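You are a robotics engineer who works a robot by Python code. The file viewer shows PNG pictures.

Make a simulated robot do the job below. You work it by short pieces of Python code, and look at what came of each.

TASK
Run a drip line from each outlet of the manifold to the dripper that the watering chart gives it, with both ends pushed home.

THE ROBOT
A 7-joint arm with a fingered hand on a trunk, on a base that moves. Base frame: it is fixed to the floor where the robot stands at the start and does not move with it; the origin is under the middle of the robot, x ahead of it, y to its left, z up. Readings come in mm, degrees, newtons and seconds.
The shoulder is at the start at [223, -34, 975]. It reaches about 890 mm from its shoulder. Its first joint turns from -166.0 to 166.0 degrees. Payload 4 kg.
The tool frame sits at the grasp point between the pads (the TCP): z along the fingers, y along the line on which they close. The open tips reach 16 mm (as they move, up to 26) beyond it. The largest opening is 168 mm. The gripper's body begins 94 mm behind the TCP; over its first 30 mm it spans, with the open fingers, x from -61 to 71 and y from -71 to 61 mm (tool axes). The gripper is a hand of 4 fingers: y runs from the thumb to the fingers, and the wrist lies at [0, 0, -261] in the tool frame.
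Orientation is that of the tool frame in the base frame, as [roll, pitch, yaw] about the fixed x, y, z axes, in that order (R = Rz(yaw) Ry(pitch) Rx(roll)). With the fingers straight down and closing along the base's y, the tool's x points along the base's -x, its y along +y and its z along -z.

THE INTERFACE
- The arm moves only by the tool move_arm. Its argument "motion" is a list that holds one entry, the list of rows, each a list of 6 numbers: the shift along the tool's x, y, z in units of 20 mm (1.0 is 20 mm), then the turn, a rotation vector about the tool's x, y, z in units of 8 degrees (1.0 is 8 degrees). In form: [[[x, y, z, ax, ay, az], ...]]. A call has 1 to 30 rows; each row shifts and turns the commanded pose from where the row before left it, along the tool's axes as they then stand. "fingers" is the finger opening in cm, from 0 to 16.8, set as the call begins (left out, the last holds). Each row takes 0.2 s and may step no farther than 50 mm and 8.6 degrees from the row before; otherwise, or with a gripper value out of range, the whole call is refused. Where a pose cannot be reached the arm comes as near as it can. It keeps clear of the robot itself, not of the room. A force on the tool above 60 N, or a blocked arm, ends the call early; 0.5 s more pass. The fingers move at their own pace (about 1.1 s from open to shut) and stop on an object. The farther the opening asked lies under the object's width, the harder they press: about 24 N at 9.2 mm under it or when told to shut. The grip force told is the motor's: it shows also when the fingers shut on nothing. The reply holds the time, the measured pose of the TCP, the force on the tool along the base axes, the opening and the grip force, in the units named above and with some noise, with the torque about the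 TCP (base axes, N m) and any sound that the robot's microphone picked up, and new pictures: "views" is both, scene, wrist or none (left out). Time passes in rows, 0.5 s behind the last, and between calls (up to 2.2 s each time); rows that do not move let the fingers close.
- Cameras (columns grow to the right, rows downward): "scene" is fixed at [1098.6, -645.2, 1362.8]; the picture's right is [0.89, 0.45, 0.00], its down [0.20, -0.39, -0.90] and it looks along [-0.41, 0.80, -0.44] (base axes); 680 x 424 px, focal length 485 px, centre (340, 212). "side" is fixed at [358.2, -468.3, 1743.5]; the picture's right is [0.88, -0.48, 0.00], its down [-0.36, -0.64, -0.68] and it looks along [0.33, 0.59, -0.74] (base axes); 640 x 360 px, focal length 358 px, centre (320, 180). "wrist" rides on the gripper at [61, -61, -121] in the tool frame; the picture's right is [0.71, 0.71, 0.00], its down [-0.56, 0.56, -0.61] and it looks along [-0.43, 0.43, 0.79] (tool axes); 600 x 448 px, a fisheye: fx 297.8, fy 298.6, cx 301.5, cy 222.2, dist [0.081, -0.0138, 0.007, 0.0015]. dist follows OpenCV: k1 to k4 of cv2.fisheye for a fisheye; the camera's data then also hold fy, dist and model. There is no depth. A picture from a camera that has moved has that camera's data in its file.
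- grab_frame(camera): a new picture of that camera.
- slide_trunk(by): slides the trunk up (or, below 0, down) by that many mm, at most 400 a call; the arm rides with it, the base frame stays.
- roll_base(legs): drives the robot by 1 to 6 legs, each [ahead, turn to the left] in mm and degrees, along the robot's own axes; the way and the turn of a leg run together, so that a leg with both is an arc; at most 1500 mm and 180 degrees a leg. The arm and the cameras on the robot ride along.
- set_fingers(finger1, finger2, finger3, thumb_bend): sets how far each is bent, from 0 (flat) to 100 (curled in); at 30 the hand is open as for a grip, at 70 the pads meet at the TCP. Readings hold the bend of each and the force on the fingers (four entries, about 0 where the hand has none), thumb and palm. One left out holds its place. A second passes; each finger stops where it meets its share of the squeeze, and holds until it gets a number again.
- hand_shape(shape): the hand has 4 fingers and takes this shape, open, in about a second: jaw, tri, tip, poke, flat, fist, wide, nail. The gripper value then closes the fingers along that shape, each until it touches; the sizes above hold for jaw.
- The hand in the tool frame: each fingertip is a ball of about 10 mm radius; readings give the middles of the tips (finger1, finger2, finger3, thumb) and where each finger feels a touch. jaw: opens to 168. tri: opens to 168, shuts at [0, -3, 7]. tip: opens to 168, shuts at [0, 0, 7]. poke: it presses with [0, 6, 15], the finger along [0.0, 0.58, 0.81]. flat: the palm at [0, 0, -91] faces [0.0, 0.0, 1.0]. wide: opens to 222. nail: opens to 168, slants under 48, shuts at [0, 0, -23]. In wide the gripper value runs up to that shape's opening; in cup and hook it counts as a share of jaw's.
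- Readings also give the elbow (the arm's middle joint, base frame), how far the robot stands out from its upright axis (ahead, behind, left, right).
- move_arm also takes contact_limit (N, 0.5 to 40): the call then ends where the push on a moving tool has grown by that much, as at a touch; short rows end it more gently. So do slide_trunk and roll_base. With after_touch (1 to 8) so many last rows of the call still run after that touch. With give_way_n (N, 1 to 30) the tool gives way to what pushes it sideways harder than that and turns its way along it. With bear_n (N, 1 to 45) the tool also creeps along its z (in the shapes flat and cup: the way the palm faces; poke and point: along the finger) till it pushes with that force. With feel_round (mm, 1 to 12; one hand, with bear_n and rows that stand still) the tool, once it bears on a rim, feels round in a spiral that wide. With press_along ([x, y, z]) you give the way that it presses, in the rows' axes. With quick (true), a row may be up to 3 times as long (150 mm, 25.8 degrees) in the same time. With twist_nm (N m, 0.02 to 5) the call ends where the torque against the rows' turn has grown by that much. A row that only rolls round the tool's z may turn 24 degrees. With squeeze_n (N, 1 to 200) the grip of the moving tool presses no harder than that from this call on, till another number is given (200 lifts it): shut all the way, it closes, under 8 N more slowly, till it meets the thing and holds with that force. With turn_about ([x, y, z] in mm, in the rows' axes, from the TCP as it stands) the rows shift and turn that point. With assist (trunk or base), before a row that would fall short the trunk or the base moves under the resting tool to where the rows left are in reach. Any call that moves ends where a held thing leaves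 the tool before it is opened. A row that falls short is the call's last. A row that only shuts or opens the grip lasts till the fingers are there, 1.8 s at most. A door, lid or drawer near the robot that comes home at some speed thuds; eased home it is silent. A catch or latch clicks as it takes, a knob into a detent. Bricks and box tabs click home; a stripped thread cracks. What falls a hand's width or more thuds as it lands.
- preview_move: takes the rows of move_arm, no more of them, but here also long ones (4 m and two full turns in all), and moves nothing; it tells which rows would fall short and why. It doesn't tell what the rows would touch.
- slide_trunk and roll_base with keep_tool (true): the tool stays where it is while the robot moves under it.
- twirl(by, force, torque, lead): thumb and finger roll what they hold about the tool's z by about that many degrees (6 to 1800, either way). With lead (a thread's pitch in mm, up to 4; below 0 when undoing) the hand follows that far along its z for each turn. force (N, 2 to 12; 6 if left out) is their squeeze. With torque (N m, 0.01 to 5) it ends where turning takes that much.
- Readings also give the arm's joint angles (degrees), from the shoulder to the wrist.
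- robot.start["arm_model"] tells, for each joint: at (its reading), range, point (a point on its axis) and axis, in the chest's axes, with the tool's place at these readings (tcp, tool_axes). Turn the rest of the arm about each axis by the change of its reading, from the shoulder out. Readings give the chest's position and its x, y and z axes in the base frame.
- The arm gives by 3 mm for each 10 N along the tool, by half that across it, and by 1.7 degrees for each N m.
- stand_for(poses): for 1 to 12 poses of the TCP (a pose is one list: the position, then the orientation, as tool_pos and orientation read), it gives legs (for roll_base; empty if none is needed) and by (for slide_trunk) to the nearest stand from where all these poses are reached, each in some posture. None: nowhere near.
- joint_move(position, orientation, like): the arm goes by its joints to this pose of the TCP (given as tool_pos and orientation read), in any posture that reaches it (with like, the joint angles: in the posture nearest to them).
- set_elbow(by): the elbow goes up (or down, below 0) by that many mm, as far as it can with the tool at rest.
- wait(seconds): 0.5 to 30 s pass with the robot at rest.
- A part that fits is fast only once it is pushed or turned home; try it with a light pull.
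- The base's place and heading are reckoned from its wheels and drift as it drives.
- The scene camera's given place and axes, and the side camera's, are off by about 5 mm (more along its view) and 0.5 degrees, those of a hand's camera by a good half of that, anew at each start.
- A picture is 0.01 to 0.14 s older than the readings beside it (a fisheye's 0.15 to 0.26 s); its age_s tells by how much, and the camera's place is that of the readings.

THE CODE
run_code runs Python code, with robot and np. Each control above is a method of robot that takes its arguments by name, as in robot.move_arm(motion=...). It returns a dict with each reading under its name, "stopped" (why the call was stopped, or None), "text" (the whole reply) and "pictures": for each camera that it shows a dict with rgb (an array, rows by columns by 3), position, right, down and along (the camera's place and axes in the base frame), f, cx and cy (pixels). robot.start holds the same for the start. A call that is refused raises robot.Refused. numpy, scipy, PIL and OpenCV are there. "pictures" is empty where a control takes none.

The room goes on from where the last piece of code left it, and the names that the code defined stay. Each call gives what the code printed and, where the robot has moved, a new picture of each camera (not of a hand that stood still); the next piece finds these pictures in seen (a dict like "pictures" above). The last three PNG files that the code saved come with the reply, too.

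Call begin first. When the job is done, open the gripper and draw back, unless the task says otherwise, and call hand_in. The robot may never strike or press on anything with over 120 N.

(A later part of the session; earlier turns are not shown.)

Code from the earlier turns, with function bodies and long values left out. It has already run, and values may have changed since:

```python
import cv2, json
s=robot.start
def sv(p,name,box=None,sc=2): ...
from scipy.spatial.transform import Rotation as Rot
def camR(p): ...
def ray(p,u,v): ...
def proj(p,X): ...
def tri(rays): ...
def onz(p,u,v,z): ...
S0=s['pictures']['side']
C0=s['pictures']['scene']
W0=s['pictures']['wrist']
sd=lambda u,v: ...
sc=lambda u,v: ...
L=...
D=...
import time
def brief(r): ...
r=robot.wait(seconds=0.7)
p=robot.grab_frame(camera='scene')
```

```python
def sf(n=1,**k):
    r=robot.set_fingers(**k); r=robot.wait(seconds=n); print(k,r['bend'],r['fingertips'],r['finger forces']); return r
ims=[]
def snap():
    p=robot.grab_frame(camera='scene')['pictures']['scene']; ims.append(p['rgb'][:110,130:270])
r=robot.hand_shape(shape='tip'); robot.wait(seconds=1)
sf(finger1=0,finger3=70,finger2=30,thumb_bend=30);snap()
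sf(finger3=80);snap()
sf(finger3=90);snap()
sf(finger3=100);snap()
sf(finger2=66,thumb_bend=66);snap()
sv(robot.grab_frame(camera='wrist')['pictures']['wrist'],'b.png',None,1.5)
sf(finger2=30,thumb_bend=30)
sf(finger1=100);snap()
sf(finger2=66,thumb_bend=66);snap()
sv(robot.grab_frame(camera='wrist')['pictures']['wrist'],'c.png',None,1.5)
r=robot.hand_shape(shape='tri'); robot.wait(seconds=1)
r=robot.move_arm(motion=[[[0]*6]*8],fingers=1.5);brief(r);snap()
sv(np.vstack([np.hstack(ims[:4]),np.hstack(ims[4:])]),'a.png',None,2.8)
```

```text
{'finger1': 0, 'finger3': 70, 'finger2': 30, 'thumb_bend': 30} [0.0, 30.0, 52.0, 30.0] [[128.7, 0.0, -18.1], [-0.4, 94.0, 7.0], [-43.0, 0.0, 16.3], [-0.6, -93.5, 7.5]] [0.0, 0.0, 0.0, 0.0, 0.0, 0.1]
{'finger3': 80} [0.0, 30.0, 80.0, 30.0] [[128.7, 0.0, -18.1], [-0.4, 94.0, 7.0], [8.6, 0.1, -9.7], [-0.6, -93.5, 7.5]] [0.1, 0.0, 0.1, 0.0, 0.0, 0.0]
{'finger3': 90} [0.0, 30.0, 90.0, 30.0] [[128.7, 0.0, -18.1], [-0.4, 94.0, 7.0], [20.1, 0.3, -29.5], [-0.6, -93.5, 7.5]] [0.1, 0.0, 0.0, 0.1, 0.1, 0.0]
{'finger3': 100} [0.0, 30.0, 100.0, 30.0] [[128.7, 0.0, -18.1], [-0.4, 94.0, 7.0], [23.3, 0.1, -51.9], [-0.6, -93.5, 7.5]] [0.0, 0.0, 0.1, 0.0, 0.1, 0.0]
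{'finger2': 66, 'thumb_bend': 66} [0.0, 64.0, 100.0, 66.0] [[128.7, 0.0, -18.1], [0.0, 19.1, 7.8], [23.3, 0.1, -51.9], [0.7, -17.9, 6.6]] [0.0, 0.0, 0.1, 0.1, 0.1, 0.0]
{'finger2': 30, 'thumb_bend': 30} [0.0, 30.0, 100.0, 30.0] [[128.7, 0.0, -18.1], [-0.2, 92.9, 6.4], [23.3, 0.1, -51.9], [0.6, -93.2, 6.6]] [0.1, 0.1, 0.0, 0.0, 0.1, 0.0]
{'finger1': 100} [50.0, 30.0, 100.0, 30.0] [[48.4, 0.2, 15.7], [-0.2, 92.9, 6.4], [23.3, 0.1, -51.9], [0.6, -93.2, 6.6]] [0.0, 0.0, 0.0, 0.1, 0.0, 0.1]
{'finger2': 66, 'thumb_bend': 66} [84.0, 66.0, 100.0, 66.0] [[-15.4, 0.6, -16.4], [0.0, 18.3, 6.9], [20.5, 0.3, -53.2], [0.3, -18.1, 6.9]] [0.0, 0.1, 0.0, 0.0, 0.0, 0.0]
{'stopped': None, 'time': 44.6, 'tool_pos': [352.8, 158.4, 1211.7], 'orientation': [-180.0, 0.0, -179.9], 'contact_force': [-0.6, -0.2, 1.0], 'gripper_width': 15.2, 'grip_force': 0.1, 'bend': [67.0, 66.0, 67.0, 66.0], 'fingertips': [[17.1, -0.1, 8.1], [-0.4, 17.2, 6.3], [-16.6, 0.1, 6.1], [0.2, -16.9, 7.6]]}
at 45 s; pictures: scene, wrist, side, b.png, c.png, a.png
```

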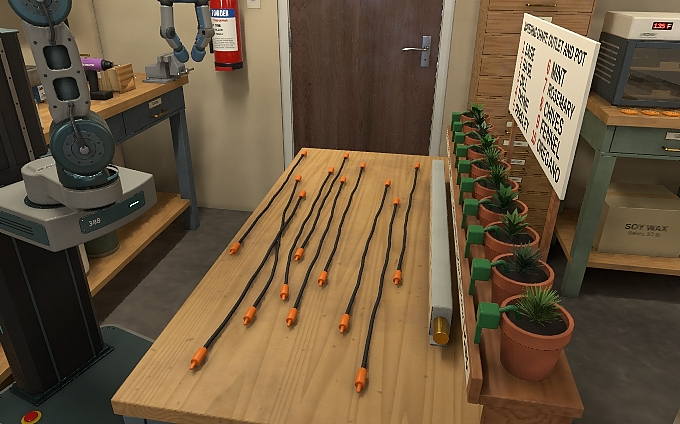

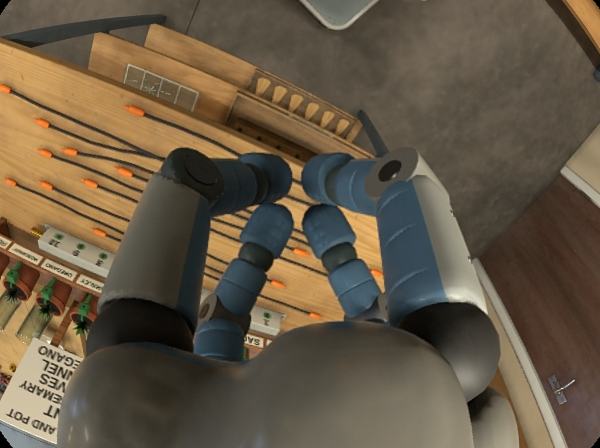

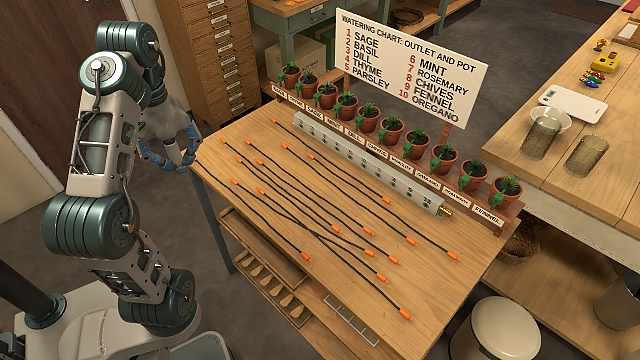

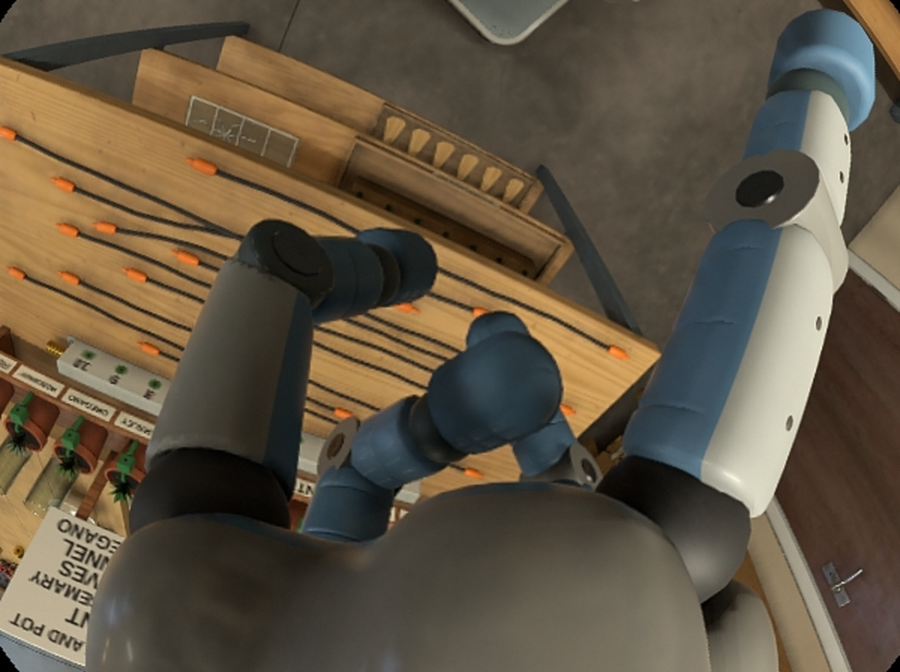

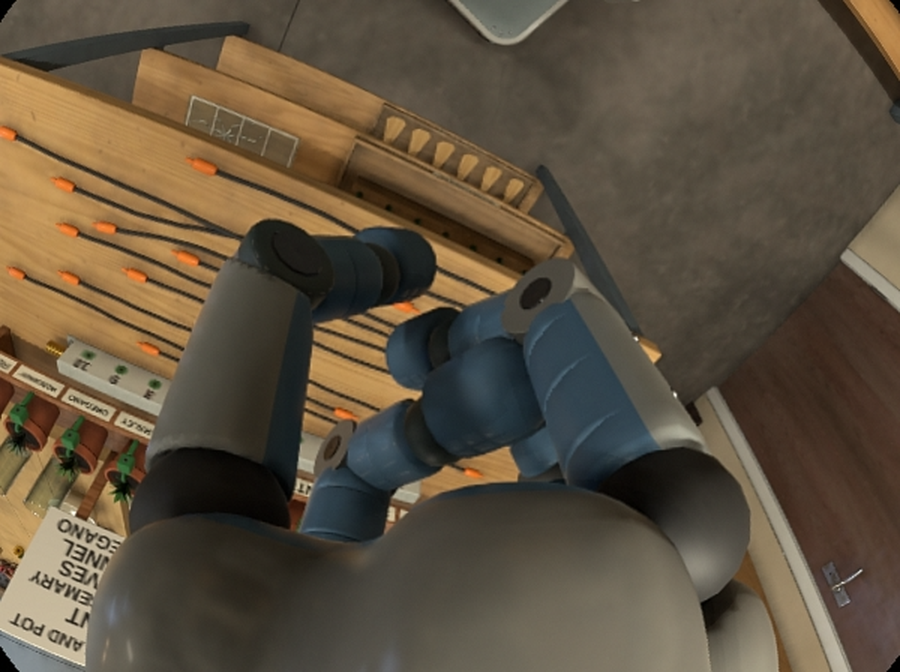

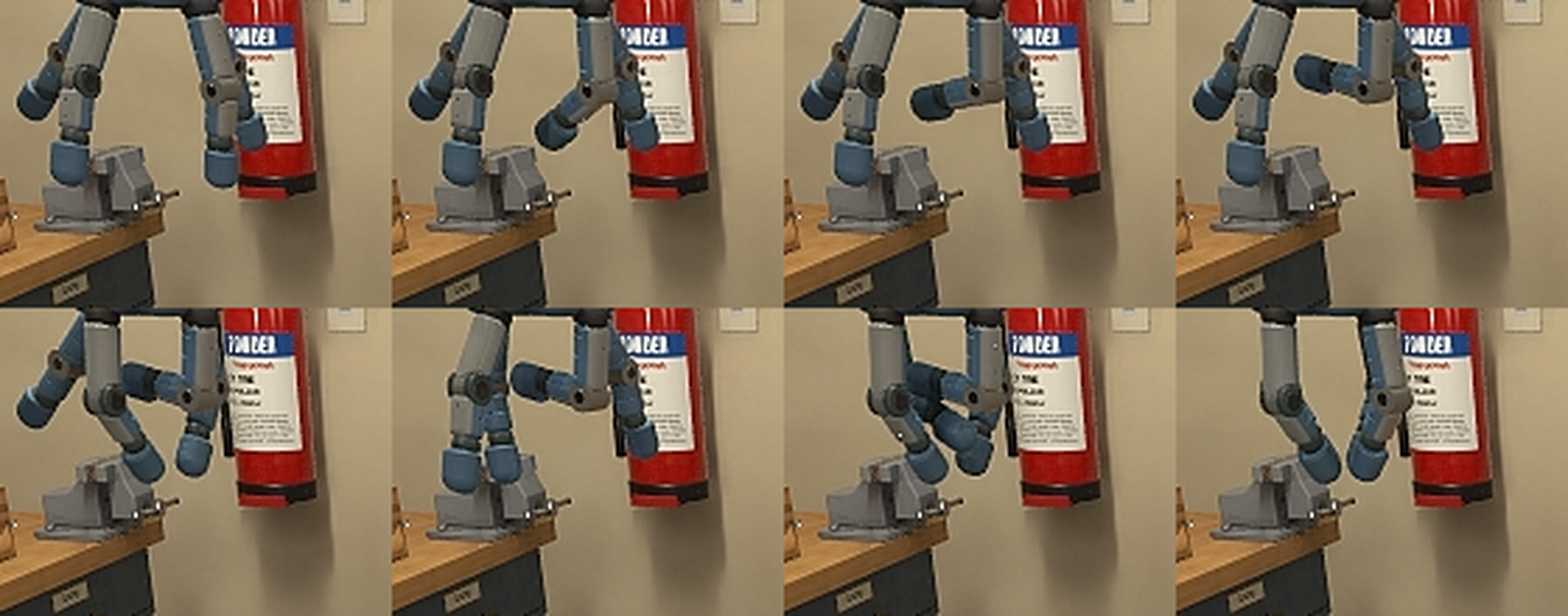

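```python
wr=lambda u,v:ray(W0,u/2-.5,v/2-.5)
th=np.radians(17.55); U=np.array([np.cos(th),np.sin(th),0]);V=np.array([-np.sin(th),np.cos(th),0]);B=np.array([U,V,[0,0,1]])
for n,a,b in [('shelf1',(190,875),(765,328)),('shelf2',(252,1050),(722,240)),('foot',(250,1098),(720,222)),('L1',(93,632),(823,469)),('L2',(255,727),(646,419)),('L3',(365,765),(536,406)),('L10',(413,481),(630,631)),('o1',(524,505),(534,632))]:
    X,e=tri([sd(*a),wr(*b)]);print(n,B@X,e)
AM=s['arm_model'];q0=np.array(AM['at']);PT=np.array(AM['point']);AX=np.array(AM['axis']);AX/=np.linalg.norm(AX,axis=1)[:,None];RG=np.array(AM['range'])
def fk(q,pts=False):
    R=np.eye(3);t=np.zeros(3);P=[];A=[]
    for i in range(7):
        P.append(R@PT[i]+t);A.append(R@AX[i])
        Ri=Rot.from_rotvec(AX[i]*np.radians(q[i]-q0[i])).as_matrix()
        t=t+R@(PT[i]-Ri@PT[i]);R=R@Ri
    p=R@np.array(AM['tcp'])+t;Rt=R@np.array(AM['tool_axes']).T
    return (p,Rt,np.array(P),np.array(A)) if pts else (p,Rt)
def toolR(yaw,tilt):
    # bench-frame tool axes: plug points along yaw, hand leans back by tilt
    f=np.array([np.cos(np.radians(yaw)),np.sin(np.radians(yaw)),0]);up=np.array([0,0,1.]);t=np.radians(tilt)
    z=f*np.sin(t)-up*np.cos(t);x=f*np.cos(t)+up*np.sin(t);return np.array([x,np.cross(z,x),z]).T
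def ik(p,R,q,it=60):
    q=np.array(q,float);mid=RG.mean(1);half=(RG[:,1]-RG[:,0])/2
    for k in range(it):
        pp,Rr,P,A=fk(q,True)
        e=np.r_[p-pp,200*Rot.from_matrix(R@Rr.T).as_rotvec()]
        J=np.vstack([np.cross(A,pp-P).T,200*A.T])
        Jp=J.T@np.linalg.inv(J@J.T+100*np.eye(6))
        g=-((q-mid)/half)**5*0.1*(k<it-12)
        dq=Jp@e+(np.eye(7)-Jp@J)@g
        dq*=min(1,0.3/(np.abs(dq).max()+1e-9))
        q=np.clip(q+np.degrees(dq),RG[:,0],RG[:,1])
    pp,Rr=fk(q);return q,np.linalg.norm(np.r_[p-pp,200*Rot.from_matrix(R@Rr.T).as_rotvec()])
PL=[]
for i,l in enumerate(L):
    a=B@tri([sd(*l[0]),sc(*l[1])])[0];b=B@tri([sd(*l[2]),sc(*l[3])])[0];PL.append((a,b));print(i+1,a,b)
def best(p,R):
    out=[]
    for qs in ([40,-60,20,80,0,60,60],[-40,60,20,80,0,60,60],[0,0,20,80,0,60,90],[80,-100,0,90,0,60,0],[-80,100,0,90,0,60,120],[-30,60,0,90,0,60,160]):
        q,e=ik(p,R,qs,40);m=np.min(np.minimum(q-RG[:,0],RG[:,1]-q));out.append((e>1,-m,e,q))
    out.sort(key=lambda x:x[:3]);return out[0]
for bu in (200,):
  ch=np.array([bu,-60,1055])
  T=[('dl',[925,361,1025],0),('dm',[925,-60,1025],0),('dr',[925,-480,1025],0),('ml',[880,200,915],0),('mr',[880,-320,915],0)]+[('L%dl'%(i+1),a,90) for i,(a,b) in enumerate(PL)]+[('L%dr'%(i+1),b,-90) for i,(a,b) in enumerate(PL)]
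  for n,p,y in T:
    o=best(np.array(p)-ch,toolR(y,30));print(n,round(o[1]),round(o[2]),o[3])
```

```text
shelf1 [579.7 450.7 435.1] [1.8 1.8]
shelf2 [553.9 401.8 129.2] [8.9 8.9]
foot [537.6 411.3  19.4] [4.7 4.7]
L1 [541.2 373.7 890.1] [3.3 3.3]
L2 [568.7 181.5 893.7] [2.3 2.3]
L3 [604.2  88.  890.8] [2.9 2.9]
L10 [874.1 336.4 885.1] [2.8 2.8]
o1 [906.6 216.1 904.7] [1.7 1.7]
1 [532.8 356.5 899.8] [ 528.5 -188.1  897.9]
2 [562.2 171.6 898.3] [ 621.8 -371.8  894.1]
3 [595.9  76.3 899.2] [ 583.2 -470.8  894. ]
4 [634.5 240.3 897.1] [ 657.2 -304.5  896.2]
5 [655.5 360.1 899.8] [ 652.9 -185.6  896. ]
6 [676.4 186.  896.1] [ 685.5 -364.7  893.9]
7 [712.3 290.6 898.7] [ 711.6 -252.7  892.6]
8 [789.4 184.3 895.6] [ 767.3 -363.5  892.6]
9 [816.7  80.3 895.4] [ 806.4 -471.3  892.2]
10 [859.4 320.9 895.8] [ 839.  -225.7  892.3]
dl -41 20 [-42.    0.4  47.3  43.1  34.   58.7  97. ]
dm -67 0 [-40.5  57.4  23.3  80.1 -12.3  47.   84.3]
dr -39 20 [ 41.9  -0.1  48.4  41.  -35.6  60.   84.5]
ml -68 0 [-76.2  62.4  38.1  79.1   8.2  33.3  97.5]
mr -67 0 [ 75.5 -61.7  37.7  79.8  -8.2  33.   82.5]
L1l -36 0 [ 20.  -88.9  20.4 111.2 -11.   19.7  75.3]
L2l -27 0 [  59.3 -102.5   15.2  120.3  -23.    21.3   56.1]
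L3l -27 0 [ 71.8 -95.   16.1 119.6 -31.3  27.7  42. ]
L4l -41 0 [ 50.5 -94.1  28.9  99.3 -24.2  27.9  59.6]
L5l -56 0 [ 22.3 -74.3  33.3  91.  -20.7  29.6  66.5]
L6l -47 0 [ 55.5 -88.5  31.1  96.3 -29.5  31.6  53.3]
L7l -57 0 [ 29.6 -69.6  34.8  89.1 -27.1  32.7  59.5]
L8l -47 0 [ 36.5 -59.   40.2  81.2 -36.9  39.8  51.2]
L9l -41 0 [ 11.6 -10.5  30.6  98.8 -42.7  42.5  30.7]
L10l -41 0 [-11.1  -9.5  51.   61.9 -43.1  46.8  57.8]
L1r -15 0 [-77.  104.1   7.6 131.6  28.9  23.1 137.1]
L2r -40 0 [-48.7  95.   28.1 101.   22.7  26.3 119.1]
L3r -43 0 [-24.2  85.   26.1 103.9  15.3  22.5 109.8]
L4r -43 0 [-57.3  91.6  28.9  99.8  28.4  29.9 126.6]
L5r -33 0 [-72.4  90.   25.5 106.2  34.7  33.1 139.2]
L6r -49 0 [-39.6  78.1  30.8  96.9  26.7  29.6 123.4]
L7r -41 0 [-62.   85.5  35.8  89.5  34.7  36.3 131.1]
L8r -49 0 [-36.5  67.3  42.8  76.9  33.3  38.7 123. ]
L9r -49 0 [ -9.5  43.4  50.4  63.2  34.6  43.  117.1]
L10r -39 0 [-36.   46.1  45.4  73.3  45.   45.9 132.8]
at 45 s; pictures: none, as the robot has not moved
```

```python
r=robot.hand_shape(shape='tip'); robot.wait(seconds=1)
r=robot.roll_base(legs=[[0,-10],[130,0],[0,27.7],[100,0]]); print(r['text'])
```

```text
time: 50.8
tool_pos: [510.7, 265.8, 1211.5]
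orientation: [-179.9, 0.0, -162.3]
contact_force: [0.1, 0.2, 0.1]
moment: [-0.02, 0.03, 0.01]
gripper_width: 167.7
grip_force: 0.0
shape: tip
bend: [5.0, 30.0, 5.0, 29.0]
finger forces: [0.1, 0.0, 0.0, 0.0, 0.1, 0.0]
fingertips: [[124.1, -0.6, -12.6], [0.1, 93.6, 7.1], [-124.5, -0.6, -12.2], [0.3, -94.1, 6.7]]
joint angles: [11.7, -67.3, -10.7, 75.9, 0.0, 114.8, -34.4]
elbow: [437.5, 31.4, 1318.6]
trunk travel left (down, up): [-539.0, 51.0]
robot x, y, heading: [220.4, 6.3, 17.4]
stands out: [491.0, 258.0, 267.0, 267.0]
chest position: [222.7, 9.3, 1054.4]
chest axes: [[0.9527, 0.304, -0.0007], [-0.304, 0.9527, -0.0001], [0.0007, 0.0003, 1.0]]
at 51 s; pictures: scene, wrist, side
```

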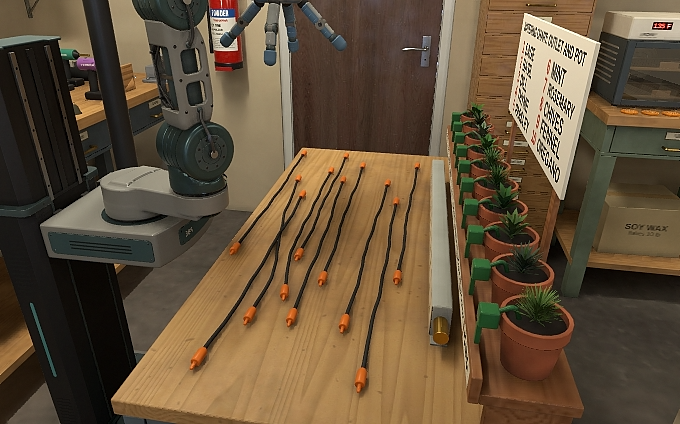

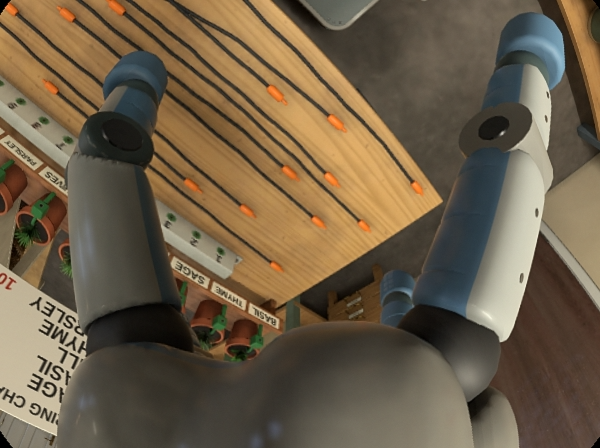

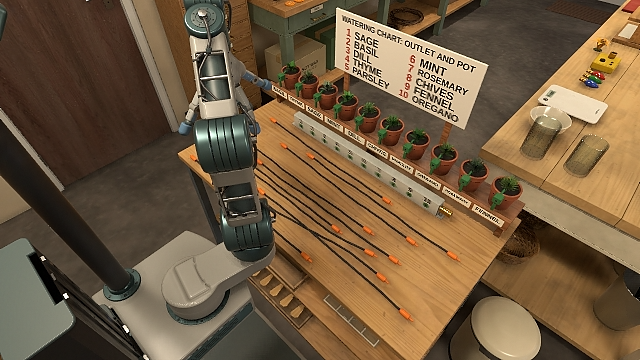

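```python
ST={}
def upd(r):
    ST['r']=r
    ST['p']=B@np.array(r['tool_pos']);ST['R']=B@Rot.from_euler('xyz',r['orientation'],degrees=True).as_matrix()
    return r
def Fb(r=None):
    r=r or ST['r']; return B@np.array(r.get('mean force',r['contact_force']))
def rows_to(p0,R0,p1,R1,step=30,ang=6):
    rv=Rot.from_matrix(R0.T@R1).as_rotvec();n=int(max(1,np.ceil(np.linalg.norm(p1-p0)/step),np.ceil(np.degrees(np.linalg.norm(rv))/ang)))
    rows=[];R=R0.copy();dR=Rot.from_rotvec(rv/n).as_matrix()
    for i in range(n):
        rows.append([float(x) for x in np.r_[R.T@(p1-p0)/n/20,np.degrees(rv/n)/8]]);R=R@dR
    return rows
def mv(rows,**k):
    r=robot.move_arm(motion=[rows],**k);upd(r)
    if r['stopped']: print('STOPPED',r['stopped'])
    return r
def goto(p,R=None,step=30,ang=6,hold=0,**k):
    R=ST['R'] if R is None else R
    rows=rows_to(ST['p'],ST['R'],np.array(p,float),R,step,ang)+[[0.]*6]*hold
    for i in range(0,len(rows),30):
        r=mv(rows[i:i+30],**k)
        if r['stopped']: break
    e=np.linalg.norm(ST['p']-p);ea=np.degrees(np.linalg.norm(Rot.from_matrix(R.T@ST['R']).as_rotvec()))
    if (e>3 or ea>1.5) and not r['stopped']: print('off by',round(e,1),round(ea,1),r['joint angles'])
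    return r
def jm(p,R,like=None):
    k={} if like is None else {'like':[float(x) for x in like]}
    return upd(robot.joint_move(position=[float(x) for x in B.T@np.array(p,float)],orientation=[float(x) for x in Rot.from_matrix(B.T@R).as_euler('xyz',degrees=True)],**k))
def tob(p):
    q=dict(p)
    for k in('position','right','down','along'): q[k]=B@np.array(p[k],float)
    return q
def grab(c='wrist'):
    p=tob(robot.grab_frame(camera=c)['pictures'][c]);p['tp']=ST['p'].copy();p['tR']=ST['R'].copy();p['name']=c;return p
def wait(t=0.5): return upd(robot.wait(seconds=t))
upd(robot.slide_trunk(by=35))
r=jm([700,-60,1100],toolR(0,30),like=[-70,90,10,100,0,30,90]);print(r['text'])
print(ST['p'],ST['R'])
```

```text
time: 57.1
tool_pos: [684.9, 154.3, 1099.9]
orientation: [179.9, -29.9, 17.6]
contact_force: [0.1, -0.2, -0.5]
moment: [-0.01, 0.0, -0.03]
gripper_width: 167.7
grip_force: 0.0
shape: tip
bend: [5.0, 30.0, 5.0, 29.0]
finger forces: [0.0, 0.0, 0.1, 0.0, 0.0, 0.1]
fingertips: [[124.1, -0.6, -12.6], [0.1, 93.6, 7.1], [-124.5, -0.6, -12.2], [0.3, -94.1, 6.7]]
joint angles: [-31.8, 74.6, -30.2, 133.2, -31.4, 49.7, 76.3]
elbow: [297.7, 194.7, 1352.9]
trunk travel left (down, up): [-574.0, 16.0]
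robot x, y, heading: [220.1, 6.2, 17.4]
stands out: [599.0, 258.0, 267.0, 267.0]
chest position: [222.3, 9.5, 1108.3]
chest axes: [[0.9527, 0.3041, 0.0], [-0.3041, 0.9527, -0.0004], [-0.0001, 0.0004, 1.0]]
[ 699.5  -59.4 1099.9] [[ 0.9  0.   0.5]
 [ 0.  -1.  -0. ]
 [ 0.5  0.  -0.9]]
at 57 s; pictures: scene, wrist, side
```

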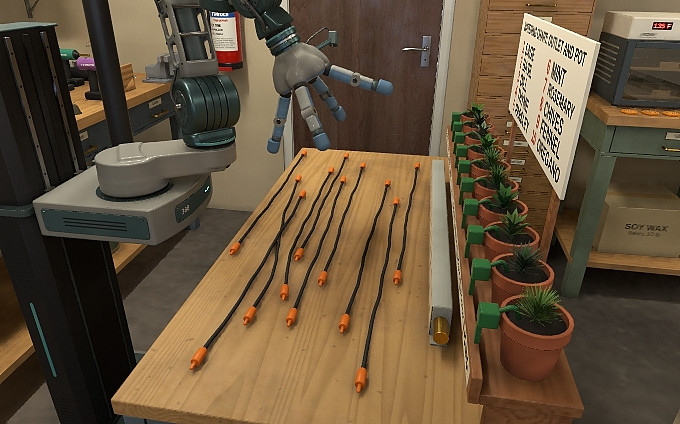

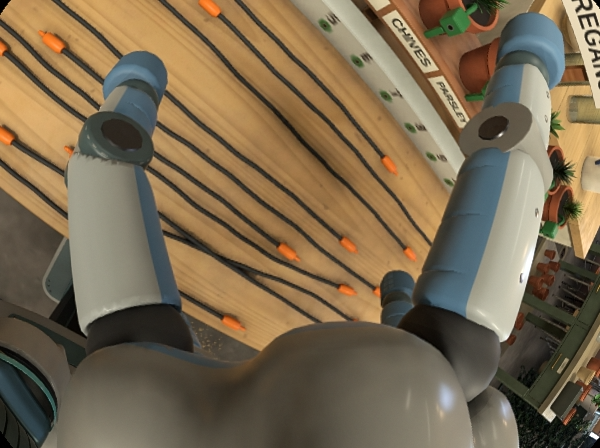

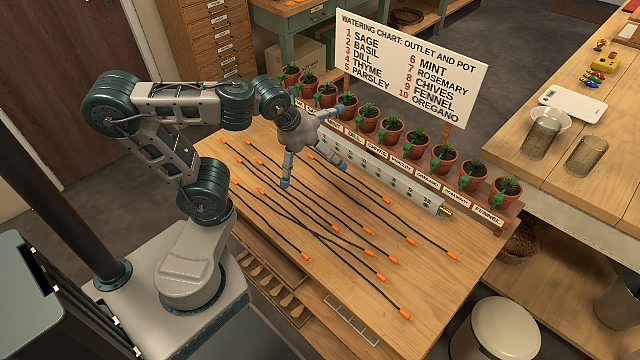

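```python
def sf(n=0.5,**k):
    r=robot.set_fingers(**k); r=wait(n); return r
def fs(r=None):
    r=r or ST['r'];print(r['bend'],r['fingertips'],r['finger forces'],r['gripper_width'])
sf(3.5,finger3=100);fs()
sf(3.5,finger1=88);fs()
sf(1.5,finger2=58,thumb_bend=58);fs()
goto([830,-60,1000],toolR(0,60),hold=2)
p=grab();sv(p,'a.png',None,2.5)
print(ST['r']['joint angles'])
```

```text
[5.0, 30.0, 93.0, 29.0] [[124.1, -0.6, -12.6], [0.1, 93.6, 7.1], [24.2, 0.1, -36.2], [0.3, -94.1, 6.7]] [0.0, 0.0, 0.0, 0.1, 0.1, 0.0] 141.5
[83.0, 30.0, 100.0, 29.0] [[-12.4, -0.4, -13.9], [0.1, 93.6, 7.1], [21.8, -0.4, -52.1], [0.3, -94.1, 6.7]] [0.1, 0.0, 0.0, 0.1, 0.0, 0.0] 82.1
[86.0, 57.0, 100.0, 57.0] [[-15.0, 0.4, -22.6], [-0.1, 37.5, 7.1], [22.8, 0.4, -54.2], [0.5, -36.0, 7.2]] [0.1, 0.0, 0.0, 0.0, 0.1, 0.0] 34.3
[-47.0, 86.3, 9.5, 139.9, -35.1, -18.7, 54.8]
at 73 s; pictures: scene, wrist, side, a.png
```

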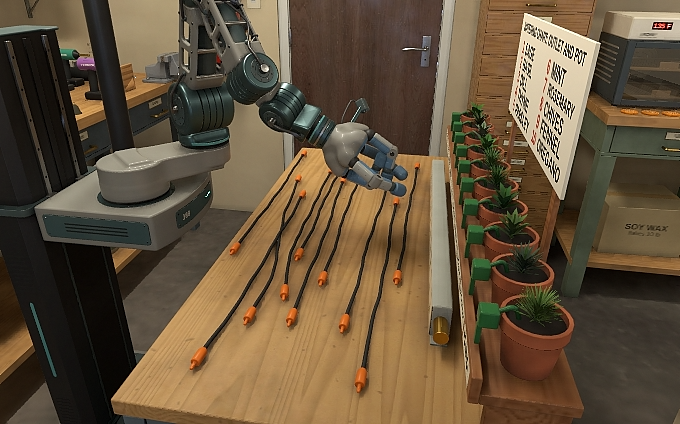

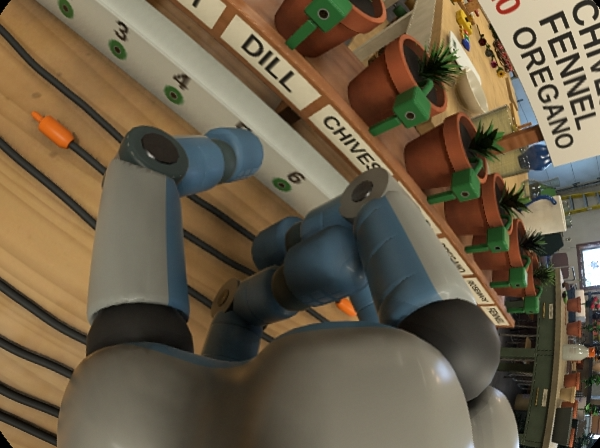

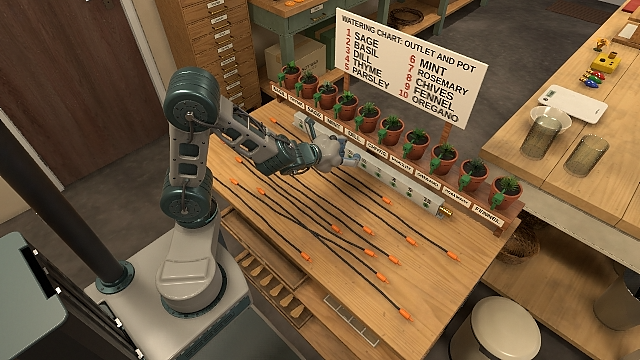

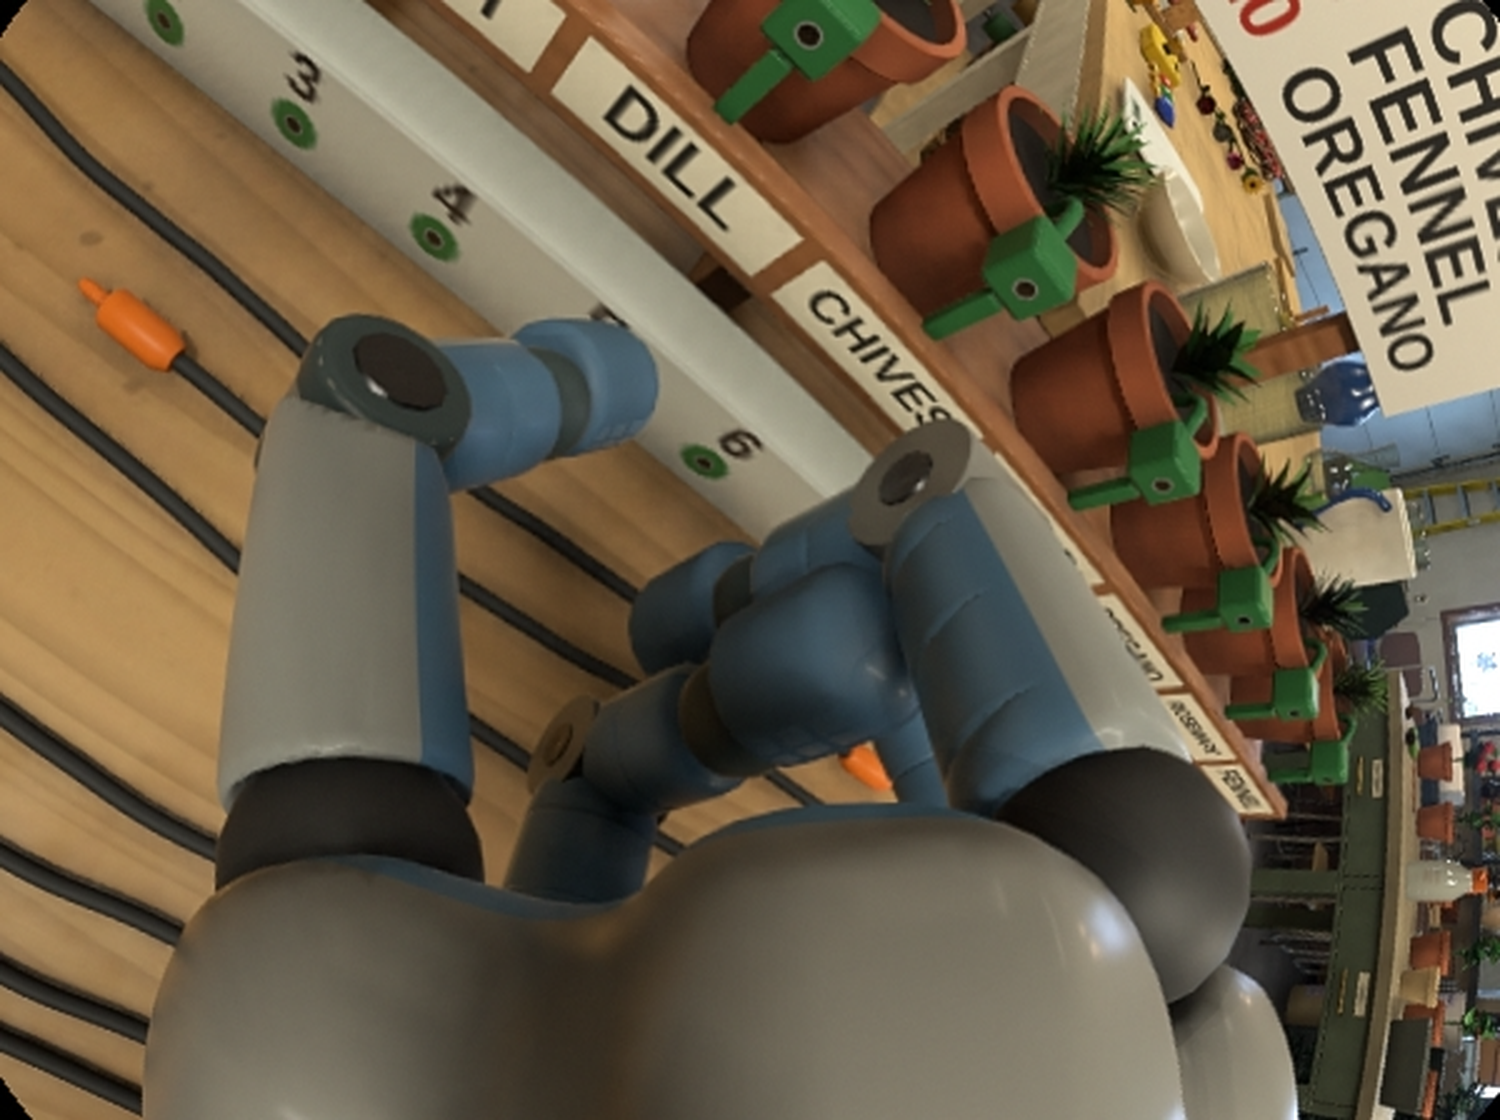

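```python
SV=[]
def look(p,R,**k):
    r=goto(p,R,**k); wait(0.6); g=grab(); SV.append(g); return g
goto([830,-60,1060],toolR(0,45))
for v in (40,150,260,370):
    look([830,v,1060],toolR(0,45)); print(ST['r']['joint angles'],ST['r']['chest position'][2])
look([840,370,1010],toolR(-25,40))
look([850,280,1000],toolR(25,45))
for v in (230,130,30,-70,-170,-270,-370):
    look([850,v,960],toolR(0,35)); print(ST['r']['joint angles'],ST['r']['chest position'][2])
look([850,-440,1000],toolR(25,40))
for v in (-480,-380,-270,-160):
    look([830,v,1060],toolR(0,45)); print(ST['r']['joint angles'],ST['r']['chest position'][2])
def sheet(ps,name,cols=4,sc=0.66):
    ims=[p['rgb'] if isinstance(p,dict) else p for p in ps]
    while len(ims)%cols: ims.append(np.zeros_like(ims[0]))
    sv(np.vstack([np.hstack(ims[i:i+cols]) for i in range(0,len(ims),cols)]),name,None,sc)
sheet(SV,'a.png')
```

```text
[-57.6, 68.4, -2.8, 123.6, -8.0, 14.8, 84.4] 1096.2
off by 3.4 0.3 [-68.0, 56.4, 3.6, 116.4, 8.6, 15.6, 96.3]
[-68.0, 56.4, 3.6, 116.5, 8.6, 15.6, 96.3] 1096.2
[-76.5, 47.7, 14.8, 101.9, 21.8, 20.9, 103.4] 1095.8
[-77.3, 33.3, 28.6, 82.3, 34.1, 28.4, 106.2] 1095.7
[-64.3, 40.7, 22.6, 104.8, 14.0, 19.4, 105.3] 1089.0
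[-57.6, 48.5, 14.6, 116.4, 5.7, 14.2, 96.0] 1089.0
[-47.3, 55.0, 10.3, 122.5, -4.5, 12.3, 84.9] 1089.0
[-35.8, 59.2, 10.1, 123.2, -13.6, 13.7, 73.9] 1089.0
[-27.3, 66.2, 14.8, 116.7, -22.4, 18.6, 64.2] 1089.5
[-15.0, 64.1, 21.7, 107.0, -27.9, 24.2, 58.9] 1089.5
[-2.0, 58.8, 30.5, 93.7, -33.4, 29.9, 57.1] 1089.5
[18.4, 49.4, 32.2, 76.8, -53.5, 35.7, 68.2] 1089.9
[1.6, 64.2, 19.8, 95.5, -48.7, 31.1, 62.9] 1090.8
[-11.0, 69.8, 7.9, 112.3, -42.1, 25.2, 62.1] 1090.8
[-24.0, 70.3, -2.8, 124.1, -33.0, 20.2, 66.4] 1090.8
at 109 s; pictures: scene, wrist, side, a.png
```

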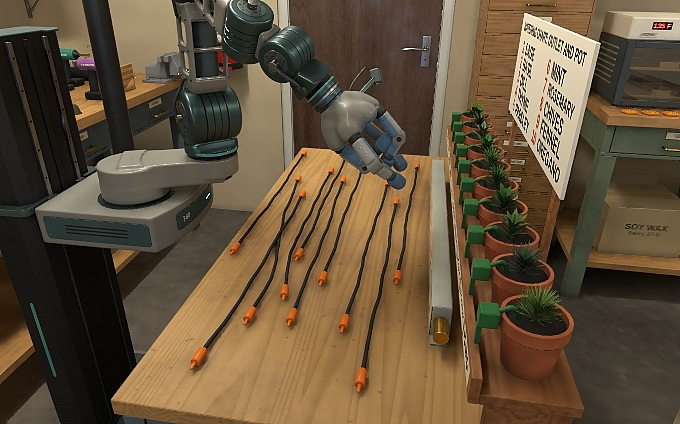

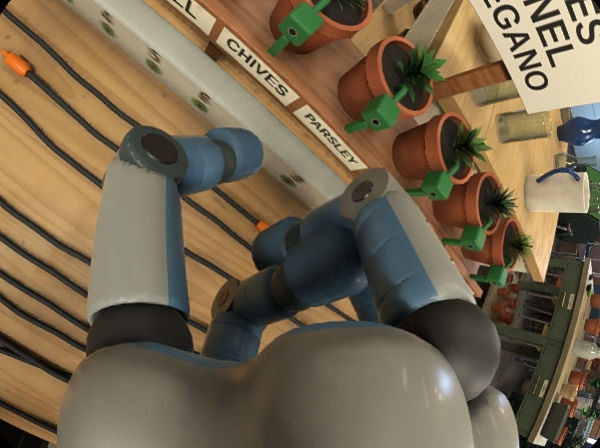

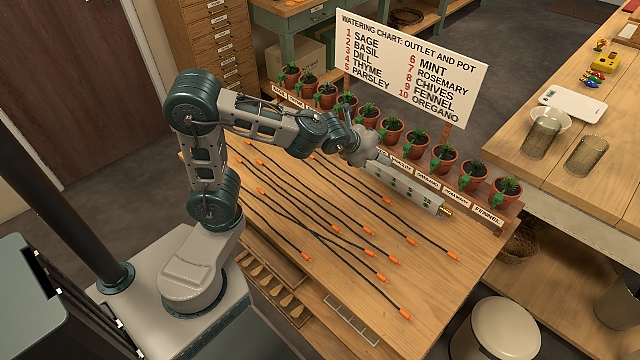

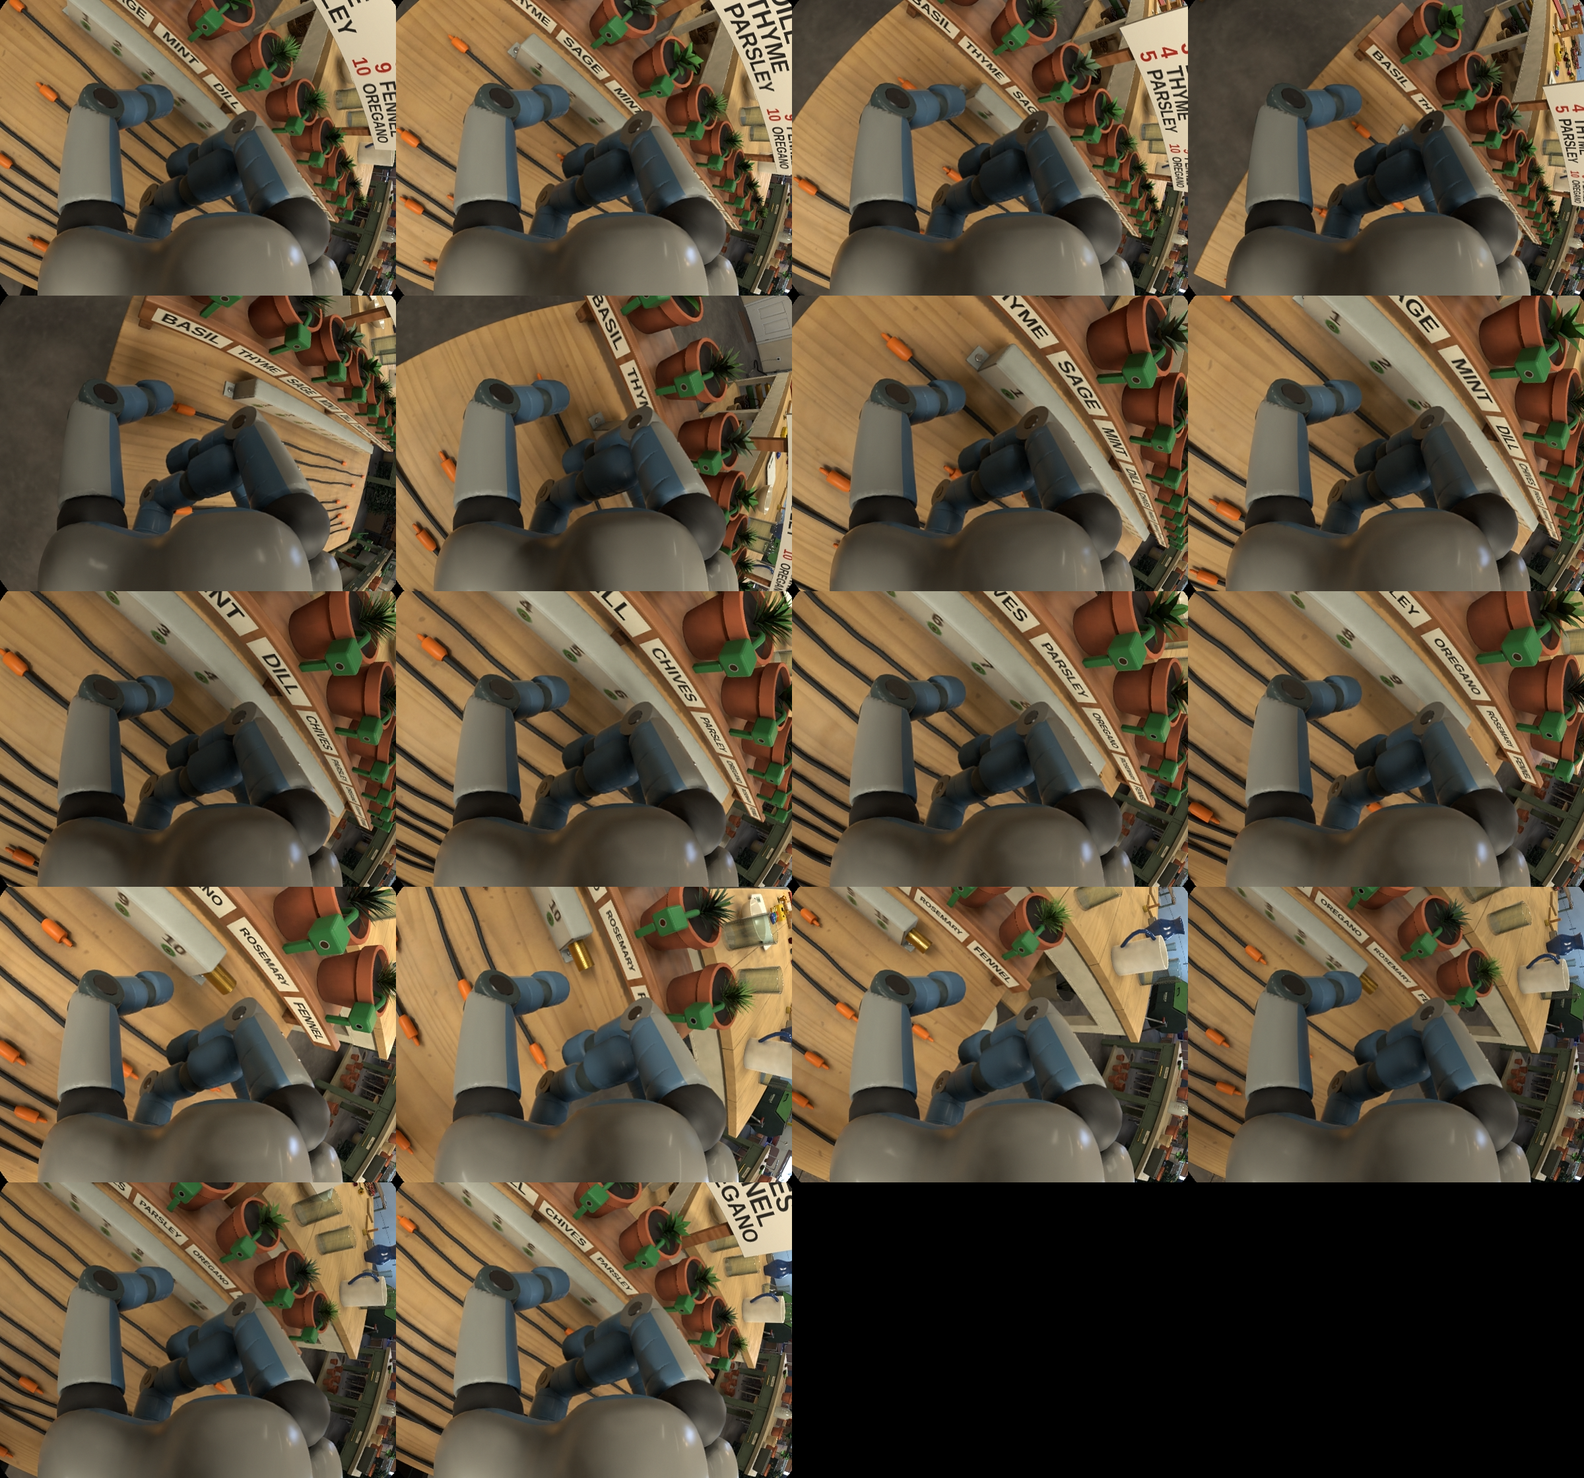

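```python
goto([800,-270,1000],toolR(0,45))
for v,y in ((-270,0),(-360,0),(-300,30),(-200,0),(-100,-25),(0,-20),(80,0),(160,0),(200,-30),(260,0),(330,0)):
    look([795,v,955],toolR(y,50)); print(ST['r']['joint angles'])
goto([760,330,1050],toolR(0,35))
def patch(p,c,a=(0,-1,0),b=(0,0,-1),h=16,res=0.25,h2=None,interp=cv2.INTER_CUBIC):
    h2=h2 or h
    g=np.arange(-h,h+1e-6,res);g2=np.arange(-h2,h2+1e-6,res)
    X=np.array(c)+g[None,:,None]*np.array(a)+g2[:,None,None]*np.array(b)
    uv=proj(p,X).astype(np.float32);return cv2.remap(p['rgb'],uv[...,0],uv[...,1],interp)
HO=np.array([[900,210-60*i,908] for i in range(10)],float);HD=np.array([[938,361.5-93.5*i,1018] for i in range(10)],float)
sheet([patch(SV[k],[900,-60,930],h=330,h2=45,res=0.5) for k in (8,9,21,22,23)]+[patch(SV[k],[938,-60,1018],h=330,h2=45,res=0.5) for k in (8,9,21,22,23)],'a.png',1,1.1)
```

```text
[-12.4, 79.6, 17.7, 129.3, -44.4, 5.7, 39.2]
off by 3.1 0.4 [-0.7, 73.7, 27.2, 115.4, -48.8, 12.2, 39.0]
[-0.7, 73.8, 27.2, 115.5, -48.8, 12.0, 39.0]
[7.0, 63.6, 34.3, 105.0, -62.3, 31.7, 28.7]
[-23.5, 85.2, 14.5, 135.4, -42.3, 0.5, 40.7]
[-54.9, 75.1, 8.9, 137.7, 4.0, -16.8, 94.1]
[-66.0, 67.3, 9.7, 136.4, 14.7, -13.7, 106.2]
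[-74.4, 80.6, 11.9, 134.3, -4.7, -16.1, 84.6]
[-82.1, 69.9, 16.3, 128.1, 9.8, -13.7, 100.2]
[-88.0, 51.2, 34.7, 100.7, 46.1, 13.9, 132.7]
[-87.1, 56.1, 24.2, 116.1, 23.8, -5.6, 113.8]
[-87.7, 47.5, 31.1, 104.7, 29.6, 1.9, 117.4]
at 133 s; pictures: scene, wrist, side, a.png
```

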